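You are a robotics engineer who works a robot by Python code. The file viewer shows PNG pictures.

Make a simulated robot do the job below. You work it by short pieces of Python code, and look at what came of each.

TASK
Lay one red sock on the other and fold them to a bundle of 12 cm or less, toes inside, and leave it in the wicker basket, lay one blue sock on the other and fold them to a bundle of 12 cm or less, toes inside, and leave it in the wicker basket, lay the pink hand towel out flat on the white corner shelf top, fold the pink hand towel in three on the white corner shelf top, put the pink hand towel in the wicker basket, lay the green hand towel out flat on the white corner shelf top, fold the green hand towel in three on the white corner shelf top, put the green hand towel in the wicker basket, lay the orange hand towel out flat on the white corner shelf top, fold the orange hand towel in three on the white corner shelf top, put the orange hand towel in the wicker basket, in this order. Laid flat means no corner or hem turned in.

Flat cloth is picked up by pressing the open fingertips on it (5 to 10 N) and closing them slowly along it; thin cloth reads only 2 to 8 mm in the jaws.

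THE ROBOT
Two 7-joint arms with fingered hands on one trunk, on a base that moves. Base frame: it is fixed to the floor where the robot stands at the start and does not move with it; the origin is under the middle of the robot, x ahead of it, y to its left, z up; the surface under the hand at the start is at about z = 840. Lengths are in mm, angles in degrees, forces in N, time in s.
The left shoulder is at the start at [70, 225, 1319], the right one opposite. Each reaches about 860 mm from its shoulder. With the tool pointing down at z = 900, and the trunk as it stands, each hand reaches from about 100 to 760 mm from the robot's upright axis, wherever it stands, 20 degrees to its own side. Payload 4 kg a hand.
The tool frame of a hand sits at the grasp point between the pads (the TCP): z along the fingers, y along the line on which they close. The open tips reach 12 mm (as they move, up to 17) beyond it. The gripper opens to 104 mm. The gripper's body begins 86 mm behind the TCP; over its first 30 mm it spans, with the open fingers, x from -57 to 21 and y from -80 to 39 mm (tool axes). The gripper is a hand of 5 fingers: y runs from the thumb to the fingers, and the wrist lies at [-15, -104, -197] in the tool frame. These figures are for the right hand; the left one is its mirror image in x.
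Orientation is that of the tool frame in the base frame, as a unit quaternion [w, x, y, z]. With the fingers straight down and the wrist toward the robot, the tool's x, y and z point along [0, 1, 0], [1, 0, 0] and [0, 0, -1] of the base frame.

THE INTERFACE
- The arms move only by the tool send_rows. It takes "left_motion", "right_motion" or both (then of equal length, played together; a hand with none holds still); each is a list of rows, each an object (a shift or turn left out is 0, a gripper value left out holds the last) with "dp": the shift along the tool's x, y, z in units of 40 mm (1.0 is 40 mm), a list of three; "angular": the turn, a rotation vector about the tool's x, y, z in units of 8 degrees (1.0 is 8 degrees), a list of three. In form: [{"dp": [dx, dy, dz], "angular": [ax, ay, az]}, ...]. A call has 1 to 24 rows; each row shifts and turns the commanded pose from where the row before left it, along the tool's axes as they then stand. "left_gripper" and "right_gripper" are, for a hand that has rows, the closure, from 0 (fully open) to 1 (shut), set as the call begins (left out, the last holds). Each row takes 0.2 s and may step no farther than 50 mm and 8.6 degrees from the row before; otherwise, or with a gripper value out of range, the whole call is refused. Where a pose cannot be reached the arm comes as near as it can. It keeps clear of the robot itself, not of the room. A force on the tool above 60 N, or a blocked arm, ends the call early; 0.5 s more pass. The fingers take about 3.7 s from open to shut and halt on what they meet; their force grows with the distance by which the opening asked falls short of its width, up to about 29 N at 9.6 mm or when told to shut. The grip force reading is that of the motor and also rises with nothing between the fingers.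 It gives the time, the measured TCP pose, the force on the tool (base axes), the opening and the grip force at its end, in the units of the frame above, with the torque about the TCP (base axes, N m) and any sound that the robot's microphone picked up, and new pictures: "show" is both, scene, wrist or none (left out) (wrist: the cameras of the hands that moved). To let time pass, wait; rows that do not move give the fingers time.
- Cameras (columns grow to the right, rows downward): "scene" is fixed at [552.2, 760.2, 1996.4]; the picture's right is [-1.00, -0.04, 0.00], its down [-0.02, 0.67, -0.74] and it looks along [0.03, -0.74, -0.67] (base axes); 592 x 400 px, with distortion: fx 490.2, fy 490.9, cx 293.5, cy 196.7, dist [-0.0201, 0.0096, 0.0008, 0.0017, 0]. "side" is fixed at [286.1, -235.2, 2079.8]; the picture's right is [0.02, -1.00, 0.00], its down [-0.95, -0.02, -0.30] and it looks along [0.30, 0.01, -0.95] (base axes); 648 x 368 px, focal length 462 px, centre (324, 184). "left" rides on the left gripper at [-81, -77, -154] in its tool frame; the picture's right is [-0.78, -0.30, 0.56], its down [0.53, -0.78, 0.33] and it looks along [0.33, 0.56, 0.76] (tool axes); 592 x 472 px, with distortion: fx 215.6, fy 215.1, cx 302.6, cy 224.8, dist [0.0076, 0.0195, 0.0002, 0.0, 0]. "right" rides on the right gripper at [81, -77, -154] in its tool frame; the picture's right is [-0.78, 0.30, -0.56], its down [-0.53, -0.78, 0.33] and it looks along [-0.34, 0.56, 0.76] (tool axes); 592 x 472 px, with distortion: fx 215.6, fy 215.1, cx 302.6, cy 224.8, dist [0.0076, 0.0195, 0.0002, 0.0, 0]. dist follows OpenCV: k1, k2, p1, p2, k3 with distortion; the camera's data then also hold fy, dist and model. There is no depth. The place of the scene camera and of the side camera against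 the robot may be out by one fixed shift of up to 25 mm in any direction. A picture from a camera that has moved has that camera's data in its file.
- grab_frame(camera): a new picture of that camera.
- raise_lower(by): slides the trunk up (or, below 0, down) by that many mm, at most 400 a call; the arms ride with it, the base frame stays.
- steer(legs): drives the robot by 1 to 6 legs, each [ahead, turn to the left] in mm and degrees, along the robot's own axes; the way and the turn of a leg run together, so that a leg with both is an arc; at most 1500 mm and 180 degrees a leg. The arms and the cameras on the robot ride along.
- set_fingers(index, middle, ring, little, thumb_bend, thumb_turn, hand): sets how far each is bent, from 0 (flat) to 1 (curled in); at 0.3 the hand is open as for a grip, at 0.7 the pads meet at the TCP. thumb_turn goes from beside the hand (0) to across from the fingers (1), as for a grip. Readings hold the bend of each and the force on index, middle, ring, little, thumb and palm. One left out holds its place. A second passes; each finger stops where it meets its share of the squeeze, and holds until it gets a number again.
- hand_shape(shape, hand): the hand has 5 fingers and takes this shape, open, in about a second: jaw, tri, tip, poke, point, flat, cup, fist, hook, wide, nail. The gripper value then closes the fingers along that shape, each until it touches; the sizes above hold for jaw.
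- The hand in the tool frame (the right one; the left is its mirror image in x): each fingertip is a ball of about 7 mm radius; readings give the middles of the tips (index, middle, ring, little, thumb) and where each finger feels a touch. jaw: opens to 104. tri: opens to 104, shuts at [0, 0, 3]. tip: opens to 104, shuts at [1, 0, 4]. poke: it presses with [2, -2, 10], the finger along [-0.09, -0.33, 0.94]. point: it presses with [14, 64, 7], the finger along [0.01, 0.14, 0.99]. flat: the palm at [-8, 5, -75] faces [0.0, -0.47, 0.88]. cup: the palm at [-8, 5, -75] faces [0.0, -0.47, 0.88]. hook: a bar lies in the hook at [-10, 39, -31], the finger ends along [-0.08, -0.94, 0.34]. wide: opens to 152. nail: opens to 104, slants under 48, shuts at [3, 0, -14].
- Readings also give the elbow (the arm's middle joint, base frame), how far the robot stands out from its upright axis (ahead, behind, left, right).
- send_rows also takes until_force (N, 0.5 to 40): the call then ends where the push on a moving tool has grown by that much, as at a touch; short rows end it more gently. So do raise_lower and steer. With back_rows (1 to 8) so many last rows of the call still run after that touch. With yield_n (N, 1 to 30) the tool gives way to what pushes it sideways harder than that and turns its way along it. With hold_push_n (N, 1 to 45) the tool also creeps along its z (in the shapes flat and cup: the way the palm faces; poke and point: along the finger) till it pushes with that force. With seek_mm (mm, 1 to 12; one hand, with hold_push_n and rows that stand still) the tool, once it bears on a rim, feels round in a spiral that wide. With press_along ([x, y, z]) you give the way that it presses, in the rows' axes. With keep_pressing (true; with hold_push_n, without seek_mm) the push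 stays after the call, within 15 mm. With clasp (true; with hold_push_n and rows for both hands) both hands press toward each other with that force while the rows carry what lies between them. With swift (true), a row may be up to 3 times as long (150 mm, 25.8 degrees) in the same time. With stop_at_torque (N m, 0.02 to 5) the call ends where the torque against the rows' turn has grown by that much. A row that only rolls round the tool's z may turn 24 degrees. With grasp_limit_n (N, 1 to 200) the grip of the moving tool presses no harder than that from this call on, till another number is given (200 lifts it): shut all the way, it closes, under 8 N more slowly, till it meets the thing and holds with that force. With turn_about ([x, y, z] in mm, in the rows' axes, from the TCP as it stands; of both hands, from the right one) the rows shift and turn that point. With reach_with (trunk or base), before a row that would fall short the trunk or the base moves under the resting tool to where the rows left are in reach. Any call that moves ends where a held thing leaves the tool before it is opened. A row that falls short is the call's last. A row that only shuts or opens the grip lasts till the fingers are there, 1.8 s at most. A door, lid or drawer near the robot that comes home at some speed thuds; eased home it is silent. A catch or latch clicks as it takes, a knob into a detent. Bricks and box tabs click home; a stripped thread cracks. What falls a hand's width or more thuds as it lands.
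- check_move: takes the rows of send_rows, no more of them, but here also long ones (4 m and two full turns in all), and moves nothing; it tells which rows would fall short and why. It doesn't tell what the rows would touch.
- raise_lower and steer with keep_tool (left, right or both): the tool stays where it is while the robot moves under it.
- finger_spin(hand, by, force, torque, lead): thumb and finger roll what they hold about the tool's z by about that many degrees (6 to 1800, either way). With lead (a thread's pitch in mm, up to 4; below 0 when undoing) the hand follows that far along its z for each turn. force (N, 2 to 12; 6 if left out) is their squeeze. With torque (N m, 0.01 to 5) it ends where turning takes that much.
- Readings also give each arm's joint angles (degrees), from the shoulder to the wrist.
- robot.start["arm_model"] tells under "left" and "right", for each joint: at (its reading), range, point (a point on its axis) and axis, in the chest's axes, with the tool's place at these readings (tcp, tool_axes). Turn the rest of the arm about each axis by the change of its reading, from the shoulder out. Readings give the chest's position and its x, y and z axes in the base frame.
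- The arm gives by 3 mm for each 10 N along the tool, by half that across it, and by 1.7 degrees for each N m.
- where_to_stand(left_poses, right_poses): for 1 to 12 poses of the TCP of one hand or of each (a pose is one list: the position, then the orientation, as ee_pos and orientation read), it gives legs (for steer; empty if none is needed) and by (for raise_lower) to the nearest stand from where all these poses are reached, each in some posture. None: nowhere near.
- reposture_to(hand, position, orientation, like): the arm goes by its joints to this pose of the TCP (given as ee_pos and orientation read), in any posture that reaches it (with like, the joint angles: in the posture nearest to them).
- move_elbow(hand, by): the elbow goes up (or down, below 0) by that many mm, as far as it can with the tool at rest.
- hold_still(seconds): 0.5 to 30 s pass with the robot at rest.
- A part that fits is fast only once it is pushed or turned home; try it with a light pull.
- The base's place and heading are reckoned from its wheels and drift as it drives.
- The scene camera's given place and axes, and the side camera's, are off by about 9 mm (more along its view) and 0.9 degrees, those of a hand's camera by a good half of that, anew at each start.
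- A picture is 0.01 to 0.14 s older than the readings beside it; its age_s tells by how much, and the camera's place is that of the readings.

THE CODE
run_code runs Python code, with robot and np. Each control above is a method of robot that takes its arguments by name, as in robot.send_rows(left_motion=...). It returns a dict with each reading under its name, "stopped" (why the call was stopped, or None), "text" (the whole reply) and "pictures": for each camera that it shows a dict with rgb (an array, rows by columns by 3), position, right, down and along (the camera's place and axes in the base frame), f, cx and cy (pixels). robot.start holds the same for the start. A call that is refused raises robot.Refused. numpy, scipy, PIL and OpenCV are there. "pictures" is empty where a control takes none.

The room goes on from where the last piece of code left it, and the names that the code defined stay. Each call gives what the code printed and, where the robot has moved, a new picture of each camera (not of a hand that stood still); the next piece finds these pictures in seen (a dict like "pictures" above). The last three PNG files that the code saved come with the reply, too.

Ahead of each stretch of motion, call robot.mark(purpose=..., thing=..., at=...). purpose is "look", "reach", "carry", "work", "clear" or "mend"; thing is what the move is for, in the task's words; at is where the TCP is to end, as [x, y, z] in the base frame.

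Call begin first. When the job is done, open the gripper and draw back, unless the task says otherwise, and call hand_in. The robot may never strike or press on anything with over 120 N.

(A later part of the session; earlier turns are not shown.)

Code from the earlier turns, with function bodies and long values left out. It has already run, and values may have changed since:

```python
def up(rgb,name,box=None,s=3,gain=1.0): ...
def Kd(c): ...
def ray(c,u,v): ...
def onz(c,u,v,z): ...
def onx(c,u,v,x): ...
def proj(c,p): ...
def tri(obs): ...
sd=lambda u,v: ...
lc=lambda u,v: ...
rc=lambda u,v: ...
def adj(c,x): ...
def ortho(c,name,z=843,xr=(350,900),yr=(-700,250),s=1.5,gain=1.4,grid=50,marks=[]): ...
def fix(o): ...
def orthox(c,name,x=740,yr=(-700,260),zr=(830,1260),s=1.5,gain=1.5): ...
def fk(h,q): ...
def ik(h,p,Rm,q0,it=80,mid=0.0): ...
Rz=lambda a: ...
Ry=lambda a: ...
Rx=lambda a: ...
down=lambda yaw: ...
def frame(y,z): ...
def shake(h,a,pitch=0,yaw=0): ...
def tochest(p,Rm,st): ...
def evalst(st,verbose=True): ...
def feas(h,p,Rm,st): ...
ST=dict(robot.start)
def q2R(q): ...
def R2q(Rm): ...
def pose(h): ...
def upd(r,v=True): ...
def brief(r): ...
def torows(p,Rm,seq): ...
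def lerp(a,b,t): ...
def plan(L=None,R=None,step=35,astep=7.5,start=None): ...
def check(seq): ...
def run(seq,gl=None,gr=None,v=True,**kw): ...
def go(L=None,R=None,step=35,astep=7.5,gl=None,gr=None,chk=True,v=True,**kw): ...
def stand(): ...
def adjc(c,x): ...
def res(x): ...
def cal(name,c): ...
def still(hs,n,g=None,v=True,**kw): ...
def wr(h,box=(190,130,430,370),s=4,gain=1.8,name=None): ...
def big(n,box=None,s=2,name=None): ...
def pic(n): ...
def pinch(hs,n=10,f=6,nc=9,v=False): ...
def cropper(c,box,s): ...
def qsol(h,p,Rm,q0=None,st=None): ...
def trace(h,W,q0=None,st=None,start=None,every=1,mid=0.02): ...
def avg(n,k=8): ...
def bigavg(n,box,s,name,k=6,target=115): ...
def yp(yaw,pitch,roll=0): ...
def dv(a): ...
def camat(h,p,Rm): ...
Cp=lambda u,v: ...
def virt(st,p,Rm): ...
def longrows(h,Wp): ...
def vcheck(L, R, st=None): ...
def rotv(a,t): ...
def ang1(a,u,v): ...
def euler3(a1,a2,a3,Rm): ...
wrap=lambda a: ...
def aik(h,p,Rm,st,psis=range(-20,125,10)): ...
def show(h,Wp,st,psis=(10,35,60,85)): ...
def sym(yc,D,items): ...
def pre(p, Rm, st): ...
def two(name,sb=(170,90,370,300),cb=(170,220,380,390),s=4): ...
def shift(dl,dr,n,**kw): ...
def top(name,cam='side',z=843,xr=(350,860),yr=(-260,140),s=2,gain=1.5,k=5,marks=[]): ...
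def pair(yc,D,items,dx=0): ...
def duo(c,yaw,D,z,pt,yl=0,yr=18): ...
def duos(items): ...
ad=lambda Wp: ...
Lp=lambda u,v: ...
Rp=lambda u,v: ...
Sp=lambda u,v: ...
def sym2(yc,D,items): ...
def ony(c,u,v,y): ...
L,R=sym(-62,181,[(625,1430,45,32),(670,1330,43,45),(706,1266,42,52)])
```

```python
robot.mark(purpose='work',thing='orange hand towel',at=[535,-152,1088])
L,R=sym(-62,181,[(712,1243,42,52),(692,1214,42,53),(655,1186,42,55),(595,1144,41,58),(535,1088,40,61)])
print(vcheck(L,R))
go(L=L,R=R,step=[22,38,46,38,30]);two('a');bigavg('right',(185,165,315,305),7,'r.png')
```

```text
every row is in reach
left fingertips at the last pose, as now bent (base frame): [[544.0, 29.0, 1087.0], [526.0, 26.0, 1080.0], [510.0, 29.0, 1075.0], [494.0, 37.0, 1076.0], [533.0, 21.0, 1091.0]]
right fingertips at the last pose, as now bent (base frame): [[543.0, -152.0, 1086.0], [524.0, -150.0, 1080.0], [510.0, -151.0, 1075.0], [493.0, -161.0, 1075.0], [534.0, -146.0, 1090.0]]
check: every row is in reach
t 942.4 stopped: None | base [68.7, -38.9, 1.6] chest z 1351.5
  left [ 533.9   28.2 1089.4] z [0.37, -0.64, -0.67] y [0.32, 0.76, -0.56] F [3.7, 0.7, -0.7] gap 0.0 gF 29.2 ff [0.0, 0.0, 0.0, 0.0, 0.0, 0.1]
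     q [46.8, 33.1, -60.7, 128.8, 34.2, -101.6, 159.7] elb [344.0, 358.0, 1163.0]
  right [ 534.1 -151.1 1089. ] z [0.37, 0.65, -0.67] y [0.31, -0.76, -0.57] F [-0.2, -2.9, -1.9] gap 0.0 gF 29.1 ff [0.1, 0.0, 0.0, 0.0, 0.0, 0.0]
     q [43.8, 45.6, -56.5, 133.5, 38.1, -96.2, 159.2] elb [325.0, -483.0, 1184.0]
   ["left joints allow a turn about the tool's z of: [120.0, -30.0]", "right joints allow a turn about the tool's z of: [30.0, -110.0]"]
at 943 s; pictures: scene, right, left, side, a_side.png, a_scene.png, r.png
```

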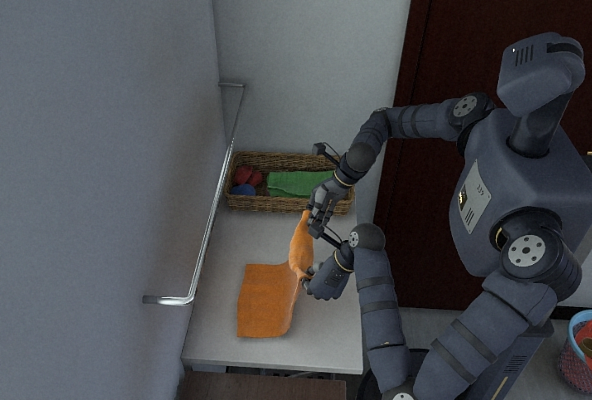

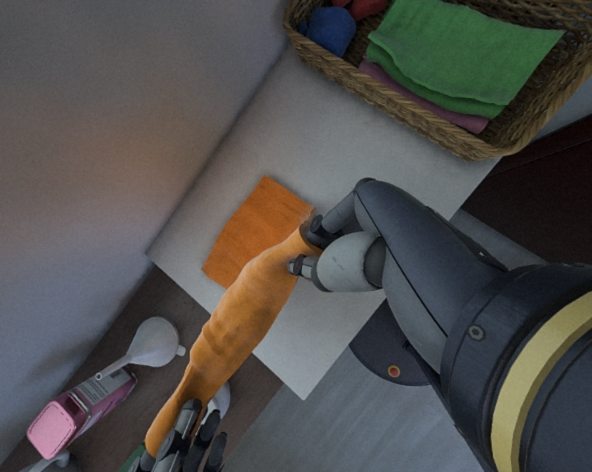

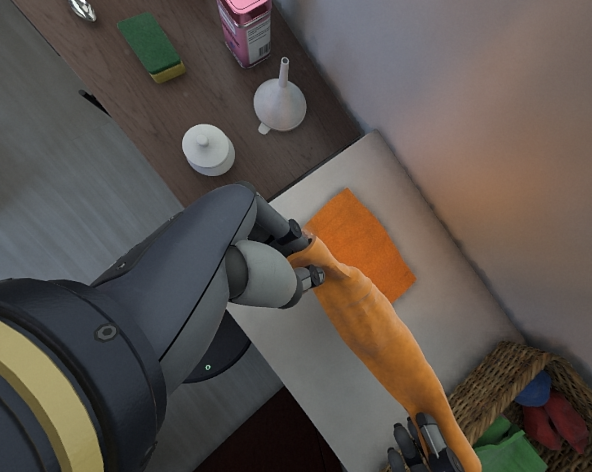

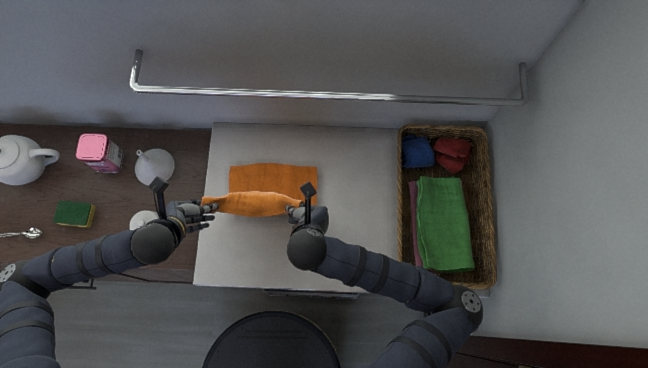

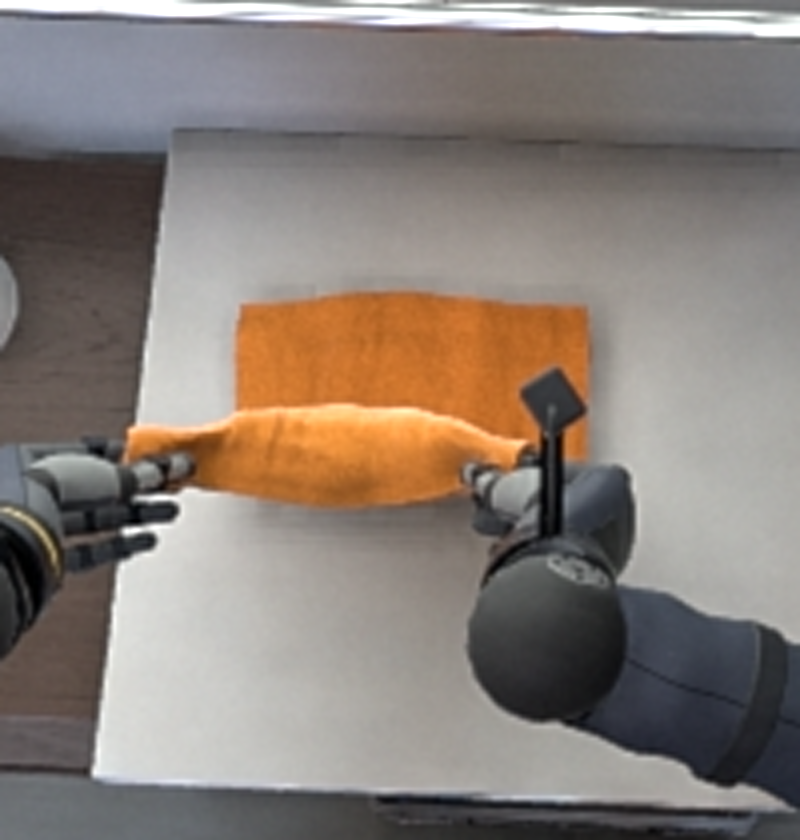

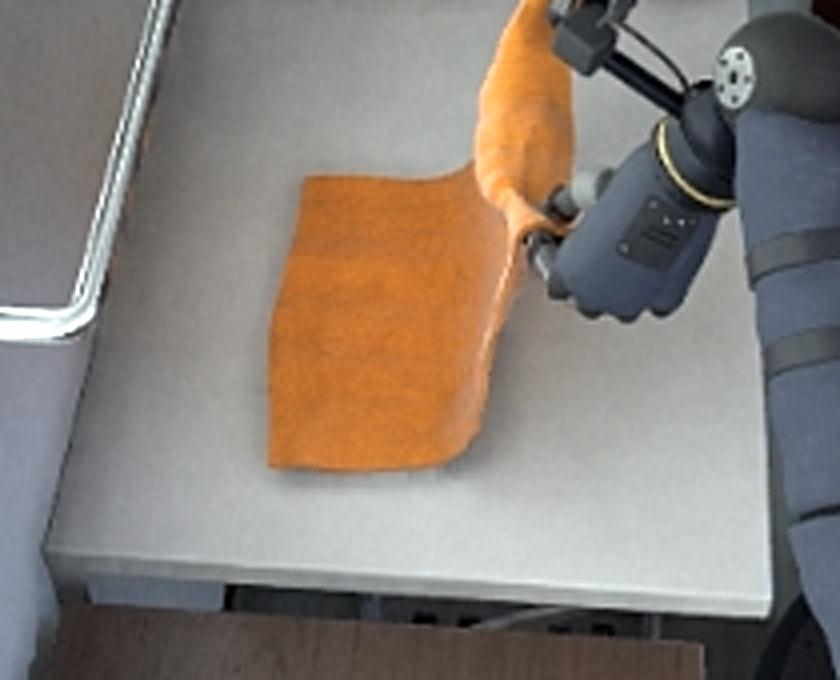

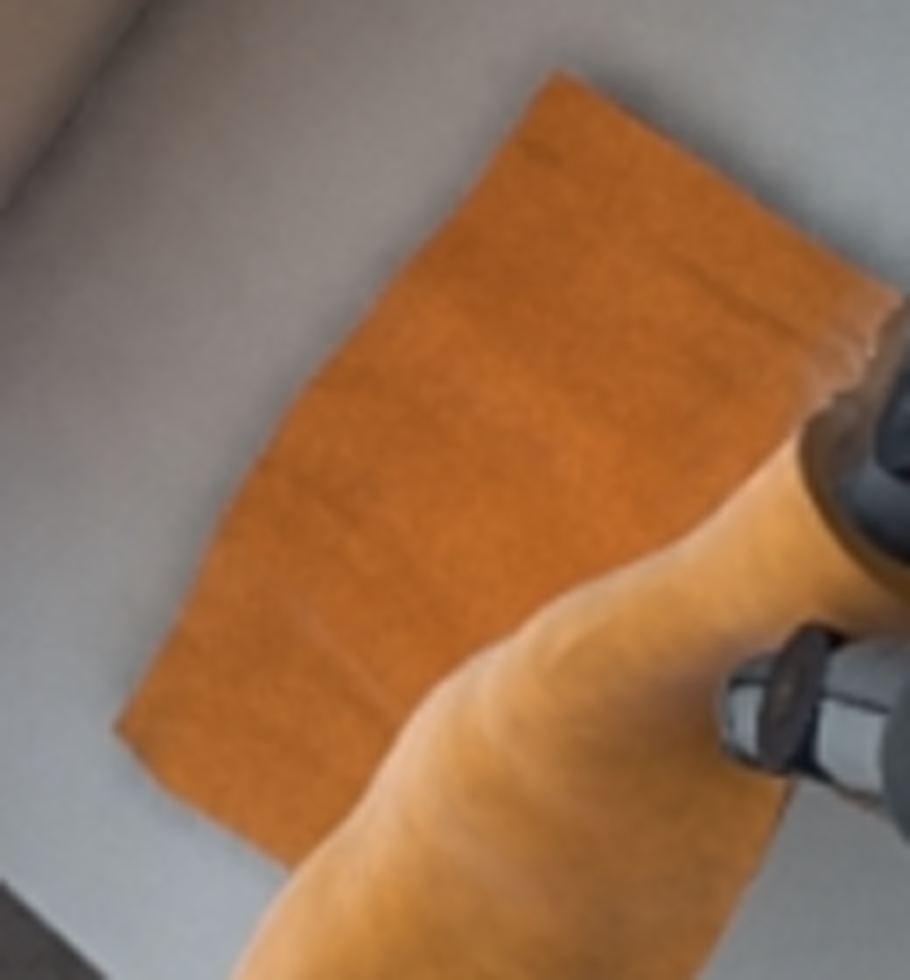

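```python
robot.mark(purpose='work',thing='orange hand towel',at=[336,-157,878])
L,R=sym(-66,181,[(455,1002,40,67),(385,927,40,74),(336,878,40,78)])
print(vcheck(L,R))
go(L=L,R=R,step=[38,36,24]);two('a',sb=(170,110,370,340));bigavg('right',(130,170,360,472),3,'r.png')
```

```text
every row is in reach
left fingertips at the last pose, as now bent (base frame): [[345.0, 25.0, 873.0], [326.0, 22.0, 871.0], [310.0, 24.0, 871.0], [294.0, 33.0, 877.0], [336.0, 16.0, 880.0]]
right fingertips at the last pose, as now bent (base frame): [[344.0, -158.0, 872.0], [325.0, -156.0, 872.0], [309.0, -157.0, 871.0], [293.0, -166.0, 876.0], [336.0, -151.0, 878.0]]
check: every row is in reach
t 945.5 stopped: None | base [68.7, -38.9, 1.6] chest z 1350.9
  left [336.6  24.2 877.4] z [0.16, -0.65, -0.75] y [0.14, 0.76, -0.63] F [2.4, -0.7, -0.3] gap 0.0 gF 28.5 ff [0.0, 0.1, 0.0, 0.1, 0.0, 0.0]
     q [0.3, 32.7, -60.4, 127.2, 6.1, -89.7, 154.3] elb [140.0, 351.0, 1064.0]
  right [ 336.5 -156.9  877.4] z [0.16, 0.64, -0.75] y [0.14, -0.77, -0.62] F [-0.4, -2.1, -0.8] gap 0.0 gF 29.1 ff [0.0, 0.1, 0.0, 0.1, 0.0, 0.0]
     q [-5.7, 44.0, -53.6, 131.5, 9.3, -83.0, 155.0] elb [136.0, -481.0, 1102.0]
   ["left joints allow a turn about the tool's z of: [230.0, -60.0]", "right joints allow a turn about the tool's z of: [60.0, -210.0]"]
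at 946 s; pictures: scene, right, left, side, a_side.png, a_scene.png, r.png
```

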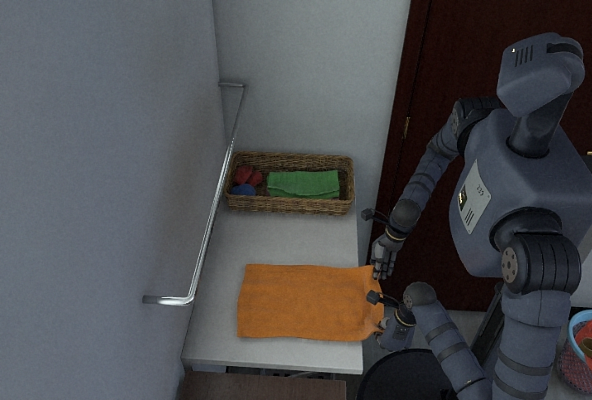

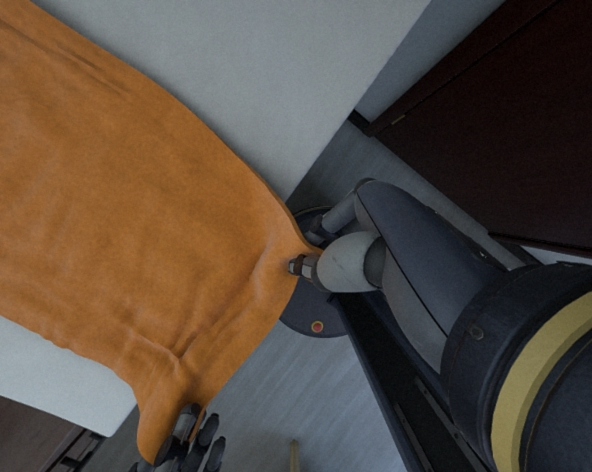

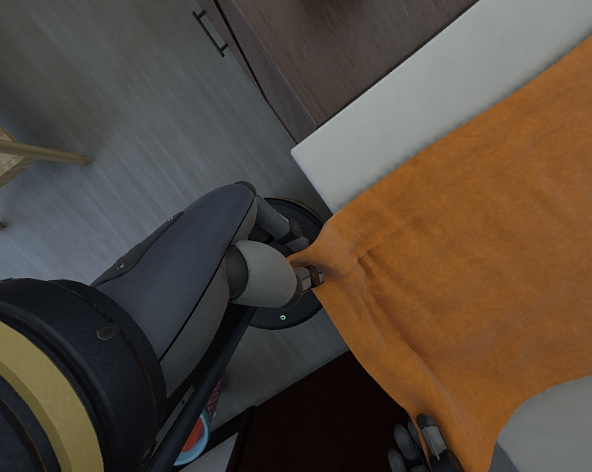

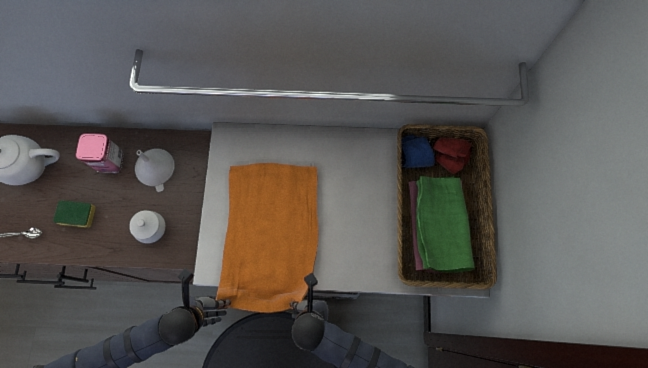

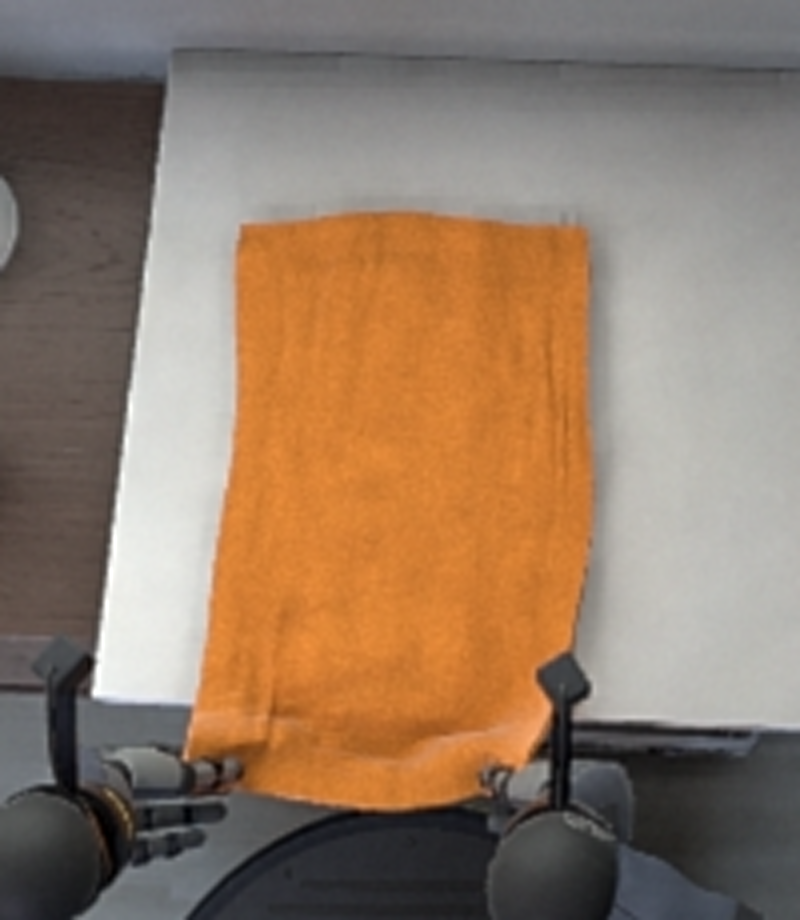

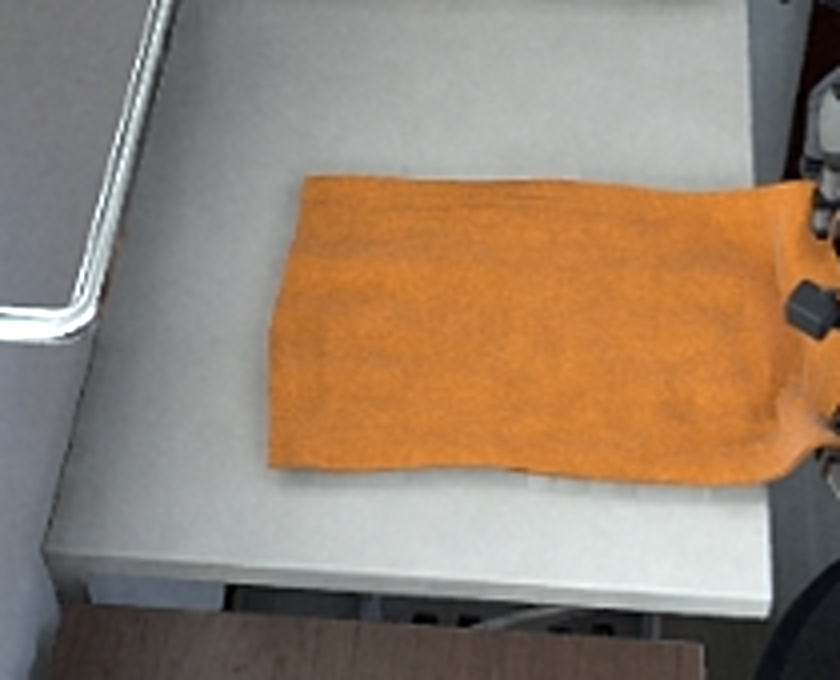

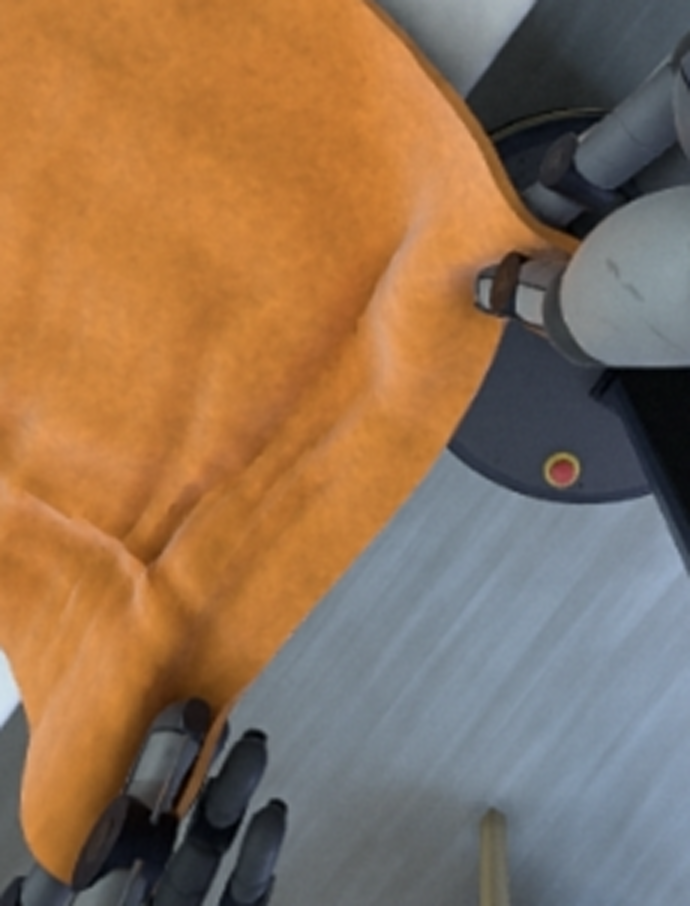

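```python
robot.mark(purpose='clear',thing='orange hand towel',at=[335,-190,890])
still(['left','right'],4,.72,v=False)
L,R=sym(-67,181+62,[(332,890,40,76)])
go(L=L,R=R,step=14);two('a',sb=(170,110,370,340));top('a.png',xr=(280,860))
```

```text
check: every row is in reach
t 949.2 stopped: None | base [68.7, -38.9, 1.6] chest z 1351.1
  left [332.4  53.8 889.3] z [0.18, -0.64, -0.75] y [0.15, 0.77, -0.62] F [1.8, -0.2, -0.9] gap 30.4 gF 0.2 ff [0.0, 0.1, 0.0, 0.0, 0.1, 0.1]
     q [-4.5, 37.1, -55.3, 131.6, 5.7, -88.3, 151.6] elb [118.0, 373.0, 1078.0]
  right [ 332.3 -188.6  890.2] z [0.18, 0.64, -0.74] y [0.15, -0.77, -0.62] F [-1.0, -2.0, -1.6] gap 31.1 gF 0.1 ff [0.1, 0.0, 0.1, 0.0, 0.0, 0.0]
     q [-10.2, 50.7, -49.1, 135.2, 10.2, -78.7, 154.9] elb [124.0, -509.0, 1132.0]
   ["left joints allow a turn about the tool's z of: [220.0, -60.0]", "right joints allow a turn about the tool's z of: [70.0, -110.0]"]
at 949 s; pictures: scene, right, left, side, a_side.png, a_scene.png, a.png
```

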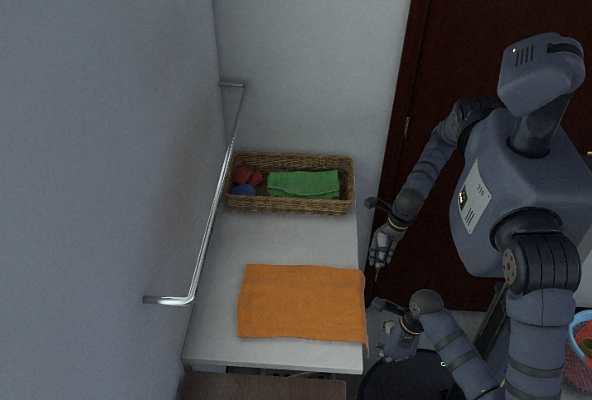

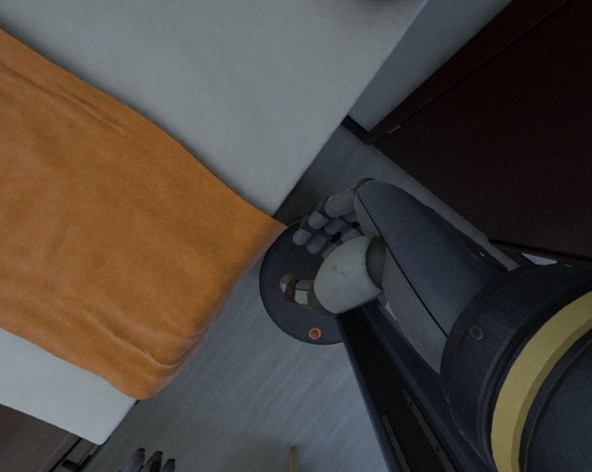

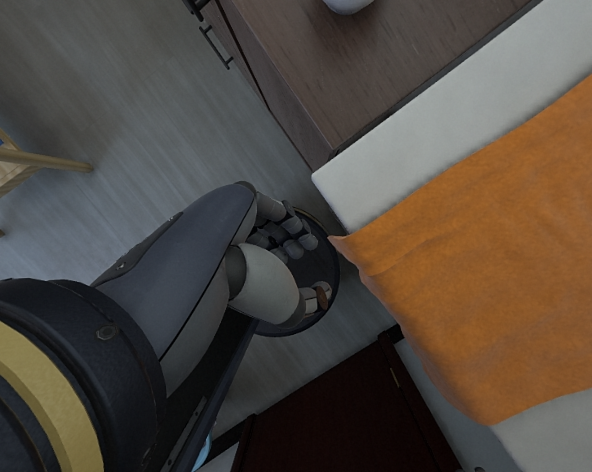

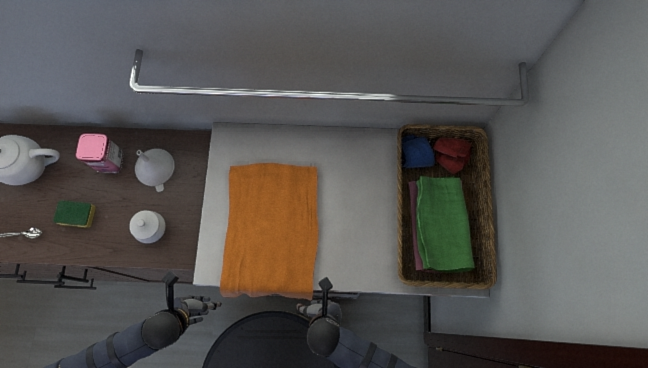

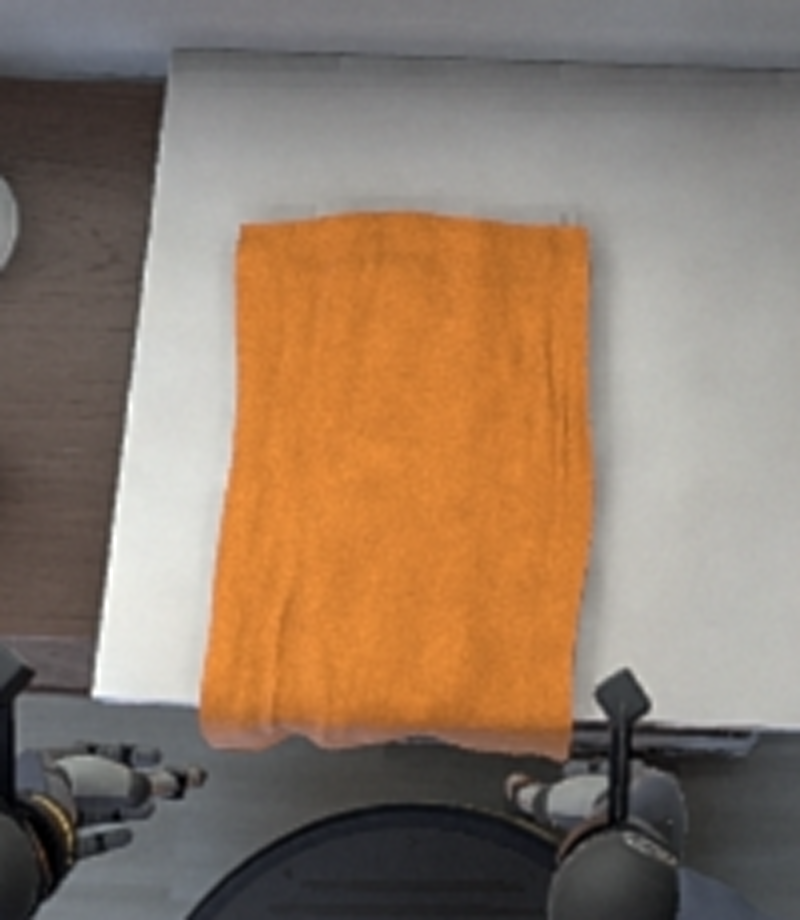

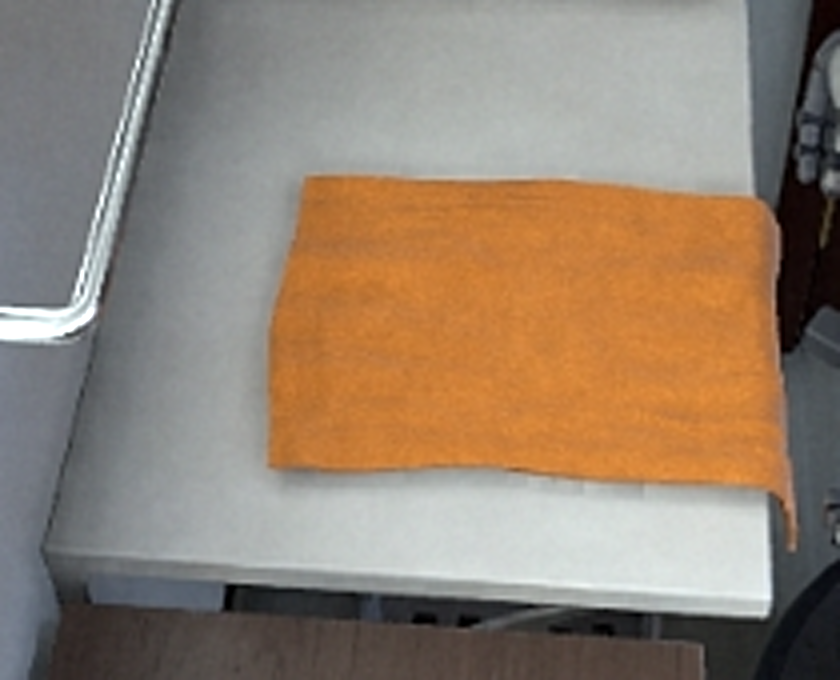

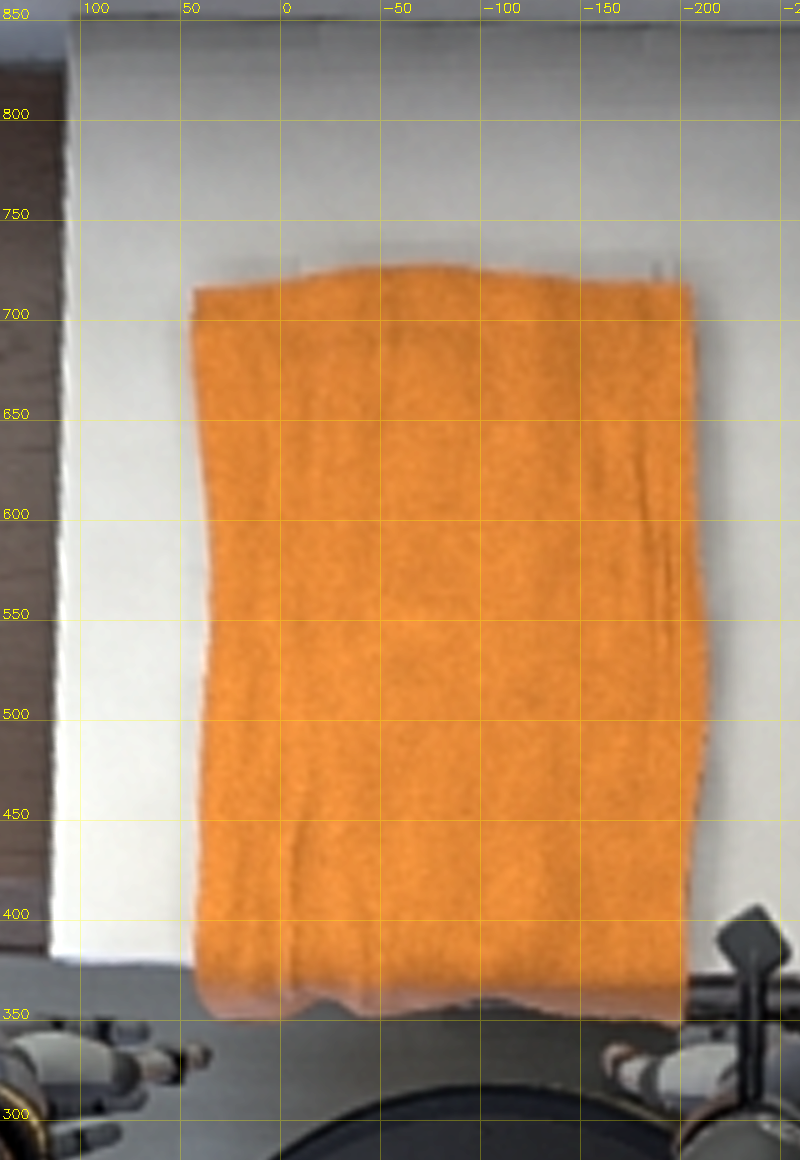

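```python
robot.mark(purpose='reach',thing='orange hand towel',at=[688,-166,860])
L=[((420,50,935),yp(-62,12)),((585,22,915),yp(-22,-25)),((688,13,868),yp(-14,-35))]
R=[((420,-192,935),yp(62,12)),((585,-172,915),yp(22,-25)),((688,-166,868),yp(14,-35))]
print(vcheck(L,R))
go(L=L,R=R,step=[35,40,26],gl=.85,gr=.85,v=False)
robot.mark(purpose='work',thing='orange hand towel',at=[793,-166,860])
still(['left','right'],6,.85,hold_push_n=5,press_along=[0,-0.574,0.819])
two('a')
```

```text
every row is in reach
left fingertips at the last pose, as now bent (base frame): [[706.0, 3.0, 879.0], [710.0, 20.0, 879.0], [713.0, 36.0, 881.0], [711.0, 53.0, 893.0], [672.0, 18.0, 854.0]]
right fingertips at the last pose, as now bent (base frame): [[706.0, -156.0, 879.0], [710.0, -172.0, 880.0], [712.0, -188.0, 882.0], [710.0, -204.0, 893.0], [671.0, -171.0, 854.0]]
check: every row is in reach
t 958.6 stopped: None | base [68.7, -38.9, 1.6] chest z 1351.3
  left [686.5  14.1 861. ] z [0.56, -0.14, -0.82] y [0.79, -0.19, 0.58] F [0.5, 0.4, 4.5] gap 14.8 gF 0.0 ff [0.0, 0.0, 0.0, 0.0, 0.1, 0.0]
     q [19.1, 11.9, -45.4, 70.6, -50.9, -21.7, 79.2] elb [252.0, 244.0, 1048.0]
  right [ 686.6 -164.7  859.5] z [0.56, 0.14, -0.82] y [0.79, 0.2, 0.58] F [-0.7, -1.8, 4.8] gap 16.3 gF 0.0 ff [0.1, 0.0, 0.0, 0.0, 0.0, 0.0]
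     q [10.9, 16.7, -29.2, 75.9, -36.1, -11.6, 59.1] elb [223.0, -346.0, 1041.0]
   ["left joints allow a turn about the tool's z of: [310.0, -40.0]", "right joints allow a turn about the tool's z of: [30.0, -300.0]"]
at 959 s; pictures: scene, right, left, side, a_side.png, a_scene.png
```

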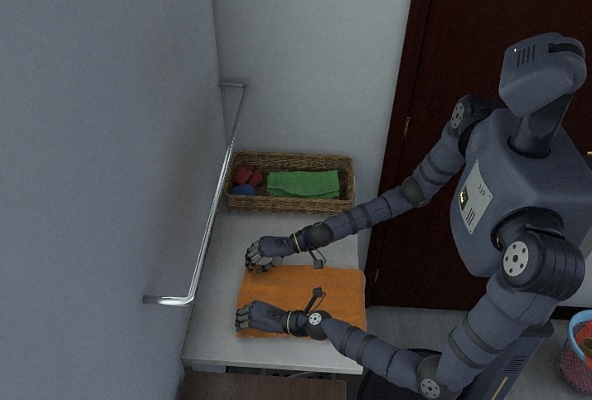

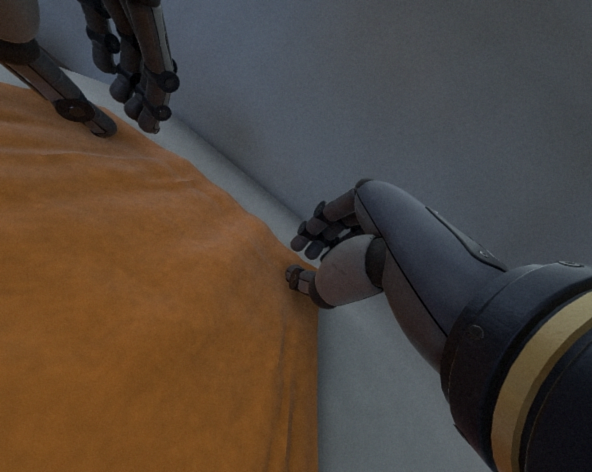

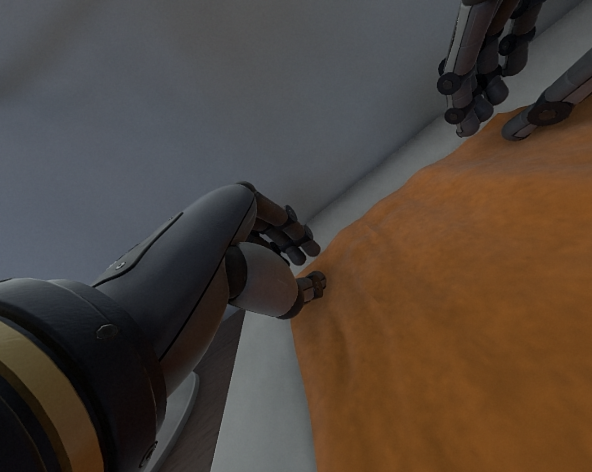

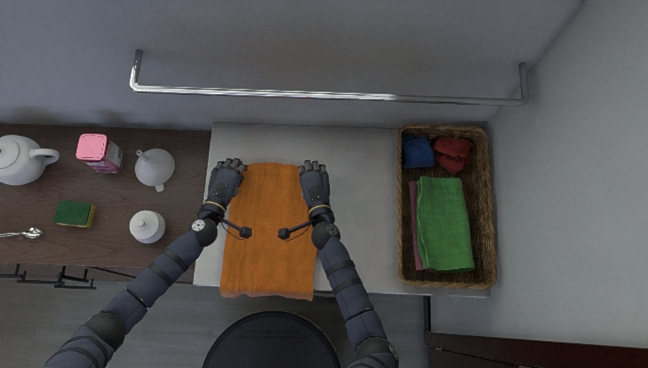

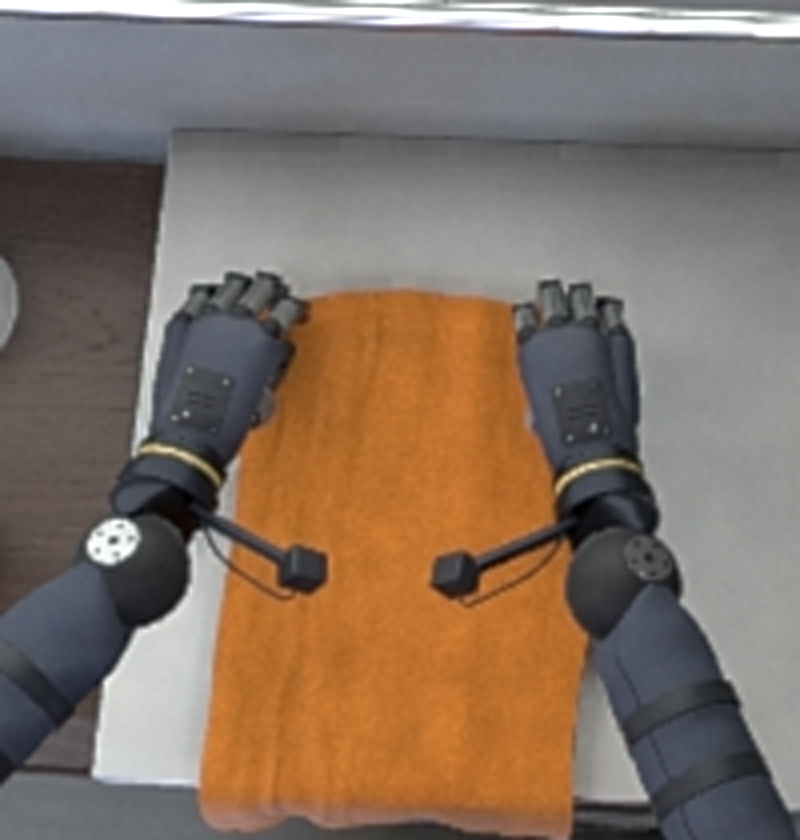

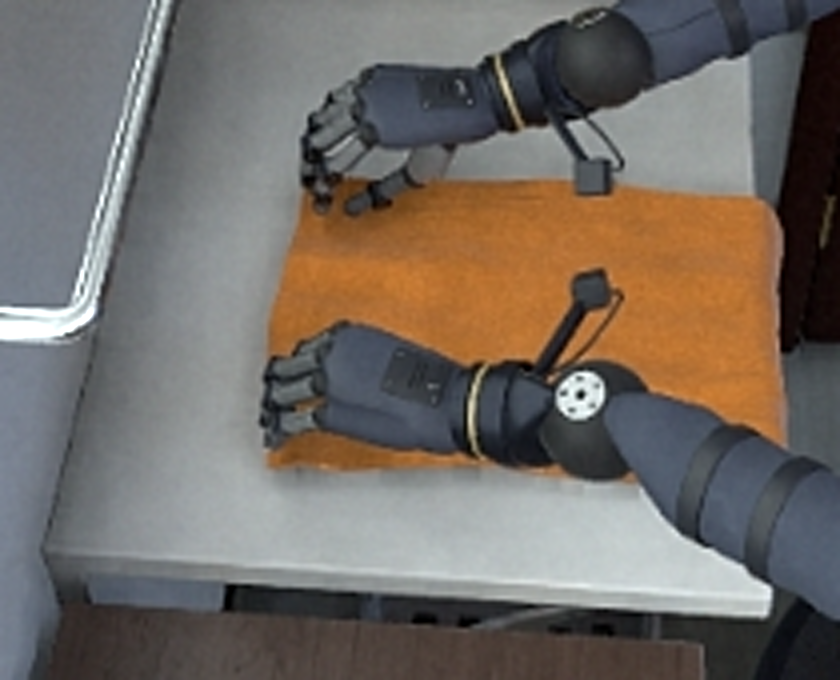

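```python
shift((105,0,0),(107,0,0),11)
robot.mark(purpose='clear',thing='orange hand towel',at=[440,-172,940])
shift((0,0,22),(0,0,22),3)
L=[((700,22,918),yp(-14,-28)),((440,34,940),yp(-15,0))]
R=[((700,-168,918),yp(14,-28)),((440,-172,940),yp(15,0))]
print(vcheck(L,R))
go(L=L,R=R,step=[36,45],gl=.66,gr=.66,v=False)
upd(robot.hold_still(seconds=1.0))
top('a.png',xr=(320,880));two('b')
```

```text
t 961.4 stopped: None | base [68.7, -38.9, 1.6] chest z 1351.2
  left [791.6  13.9 863.1] z [0.56, -0.14, -0.82] y [0.79, -0.19, 0.58] F [-0.2, 0.1, 4.6] gap 14.1 gF 0.1 ff [0.1, 0.1, 0.0, 0.0, 0.0, 0.0]
     q [36.9, -0.1, -40.5, 36.0, -89.5, -9.6, 117.7] elb [343.0, 178.0, 1096.0]
  right [ 792.7 -163.7  861.3] z [0.56, 0.15, -0.82] y [0.79, 0.2, 0.58] F [-4.1, -1.9, 9.8] gap 16.7 gF 0.1 ff [0.0, 0.1, 0.0, 0.0, 0.1, 0.1]
     q [30.0, 7.2, -24.7, 45.3, -37.7, 0.5, 56.8] elb [325.0, -292.0, 1076.0]
   ["left joints allow a turn about the tool's z of: [10.0, -30.0]", "right joints allow a turn about the tool's z of: [20.0, -50.0]"]
t 962.5 stopped: None | base [68.7, -38.9, 1.6] chest z 1351.1
  left [792.6  14.5 880.1] z [0.56, -0.14, -0.82] y [0.8, -0.2, 0.57] F [1.9, 0.3, -1.9] gap 15.0 gF 0.1 ff [0.0, 0.0, 0.1, 0.1, 0.1, 0.0]
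     q [35.6, 2.7, -41.9, 44.4, -58.0, -11.2, 87.4] elb [337.0, 194.0, 1091.0]
  right [ 794.8 -165.2  877.3] z [0.55, 0.14, -0.82] y [0.8, 0.2, 0.57] F [-1.1, -1.9, -1.7] gap 16.5 gF 0.1 ff [0.0, 0.0, 0.0, 0.1, 0.1, 0.1]
     q [30.5, 11.9, -33.0, 51.6, -32.3, -5.2, 60.0] elb [325.0, -316.0, 1079.0]
   ["left joints allow a turn about the tool's z of: [60.0, -40.0]", "right joints allow a turn about the tool's z of: [30.0, -70.0]"]
every row is in reach
left fingertips at the last pose, as now bent (base frame): [[452.0, 24.0, 936.0], [457.0, 41.0, 936.0], [461.0, 56.0, 939.0], [468.0, 71.0, 952.0], [424.0, 38.0, 937.0]]
right fingertips at the last pose, as now bent (base frame): [[452.0, -163.0, 935.0], [457.0, -179.0, 935.0], [462.0, -194.0, 939.0], [468.0, -209.0, 951.0], [421.0, -177.0, 935.0]]
check: every row is in reach
t 965.9 stopped: None | base [68.7, -38.9, 1.6] chest z 1350.7
  left [439.3  33.6 939.8] z [0.0, 0.0, -1.0] y [0.97, -0.26, 0.0] F [0.4, 2.0, 1.6] gap 34.7 gF 0.2 ff [0.0, 0.1, 0.0, 0.0, 0.0, 0.1]
     q [22.3, 35.4, -66.9, 127.5, 3.1, -80.7, 57.9] elb [242.0, 366.0, 1095.0]
  right [ 439.3 -172.5  939.7] z [0.0, 0.0, -1.0] y [0.97, 0.26, 0.0] F [0.2, -3.2, 1.1] gap 35.4 gF 0.0 ff [0.1, 0.0, 0.0, 0.0, 0.1, 0.0]
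     q [14.9, 49.0, -58.5, 132.4, 6.1, -72.5, 57.9] elb [219.0, -499.0, 1132.0]
at 966 s; pictures: scene, right, left, side, a.png, b_side.png, b_scene.png
```

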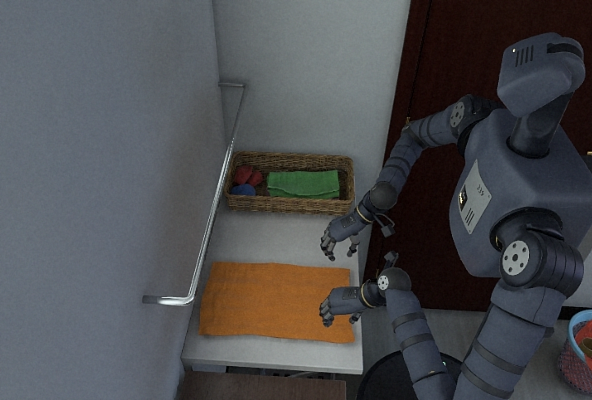

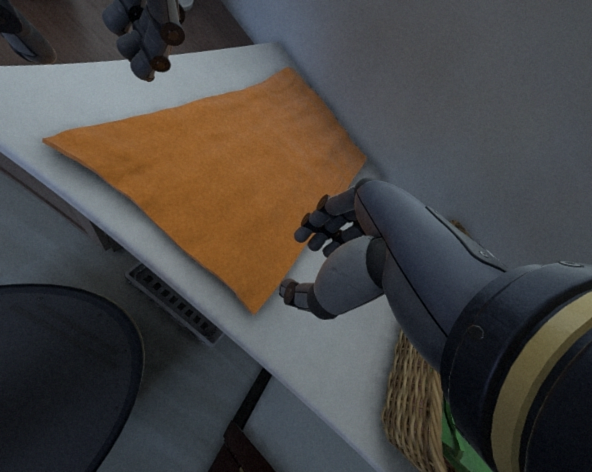

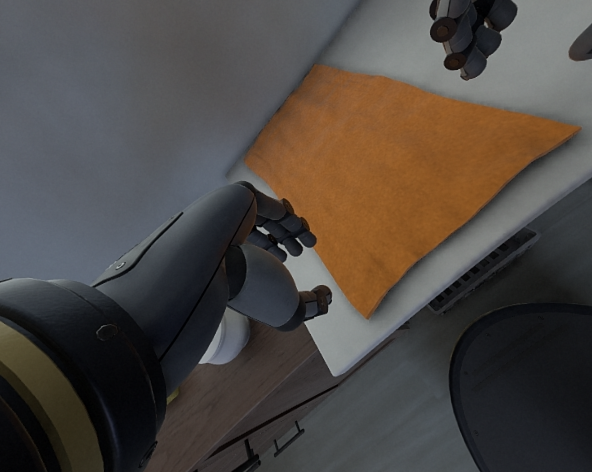

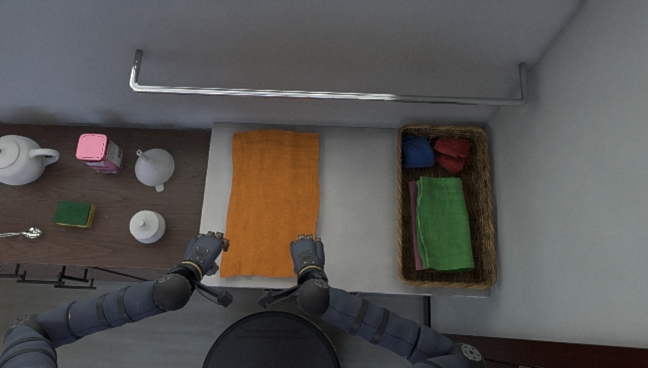

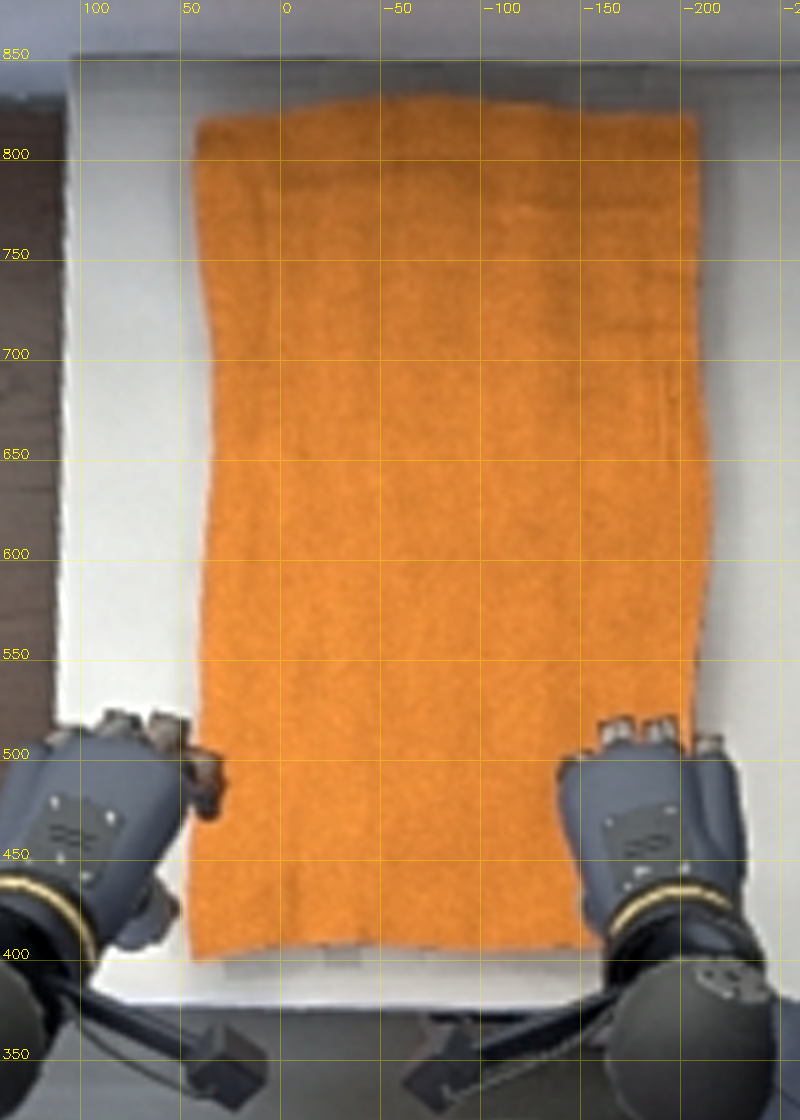

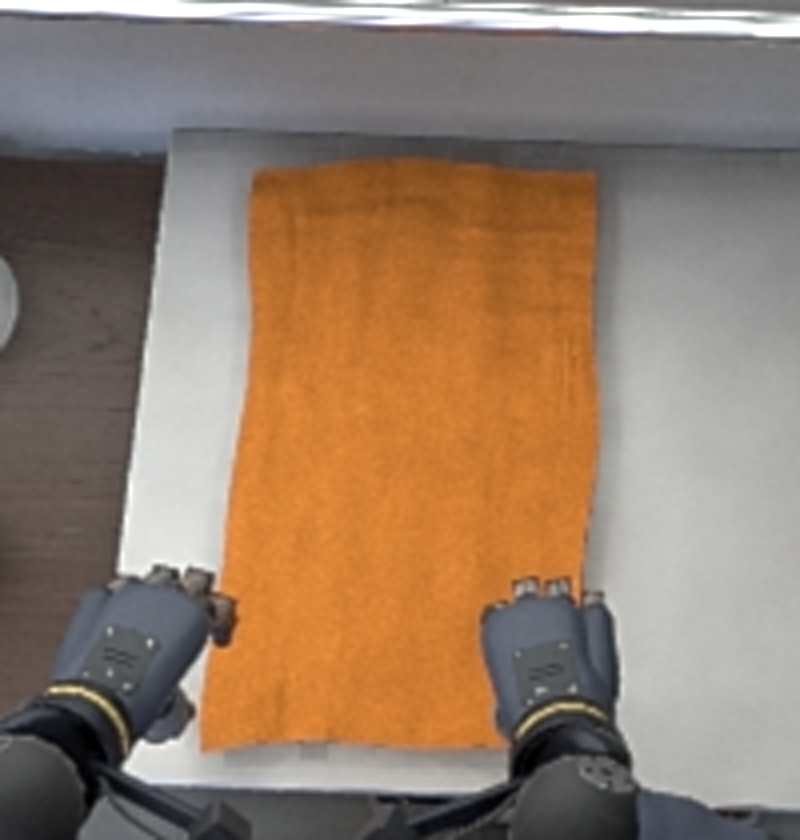

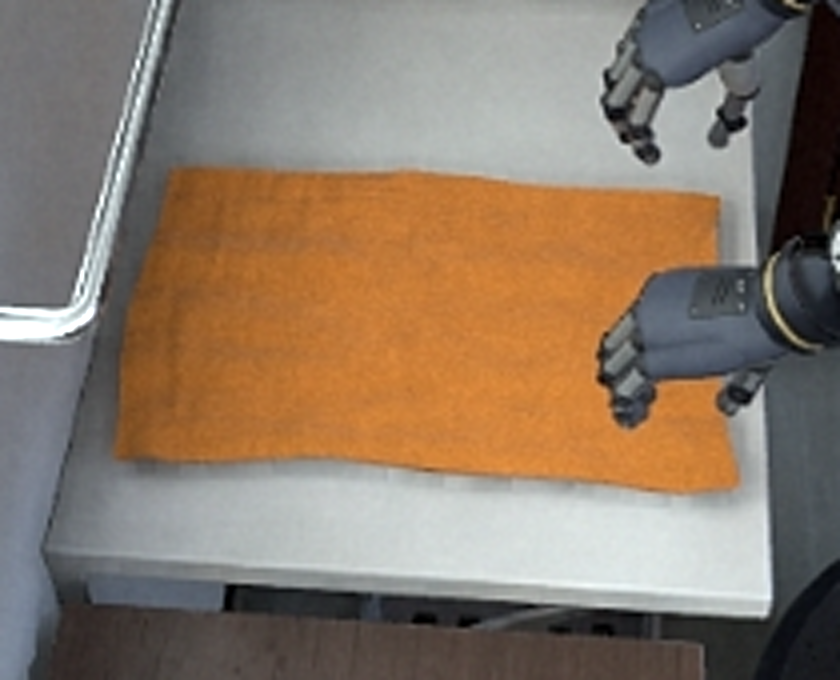

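```python
cl=pic('left');cr=pic('right')
print('NL',tri([(cl,367,319),(cr,42,140)]),onz(cl,367,319,843))
print('NR',tri([(cl,581,128),(cr,254,314)]),onz(cr,254,314,843))
top('l.png',cam='left',xr=(350,600),yr=(-230,110),z=844,gain=1.7);top('r.png',cam='right',xr=(350,600),yr=(-230,110),z=844,gain=1.7)
```

```text
NL (array([400.3,  48.3, 841.9]), [0.3, 0.3]) [400.3  48.  843. ]
NR (array([ 407.2, -202.6,  838.4]), [0.4, 0.4]) [ 405.6 -201.   843. ]
at 966 s; pictures: l.png, r.png
```

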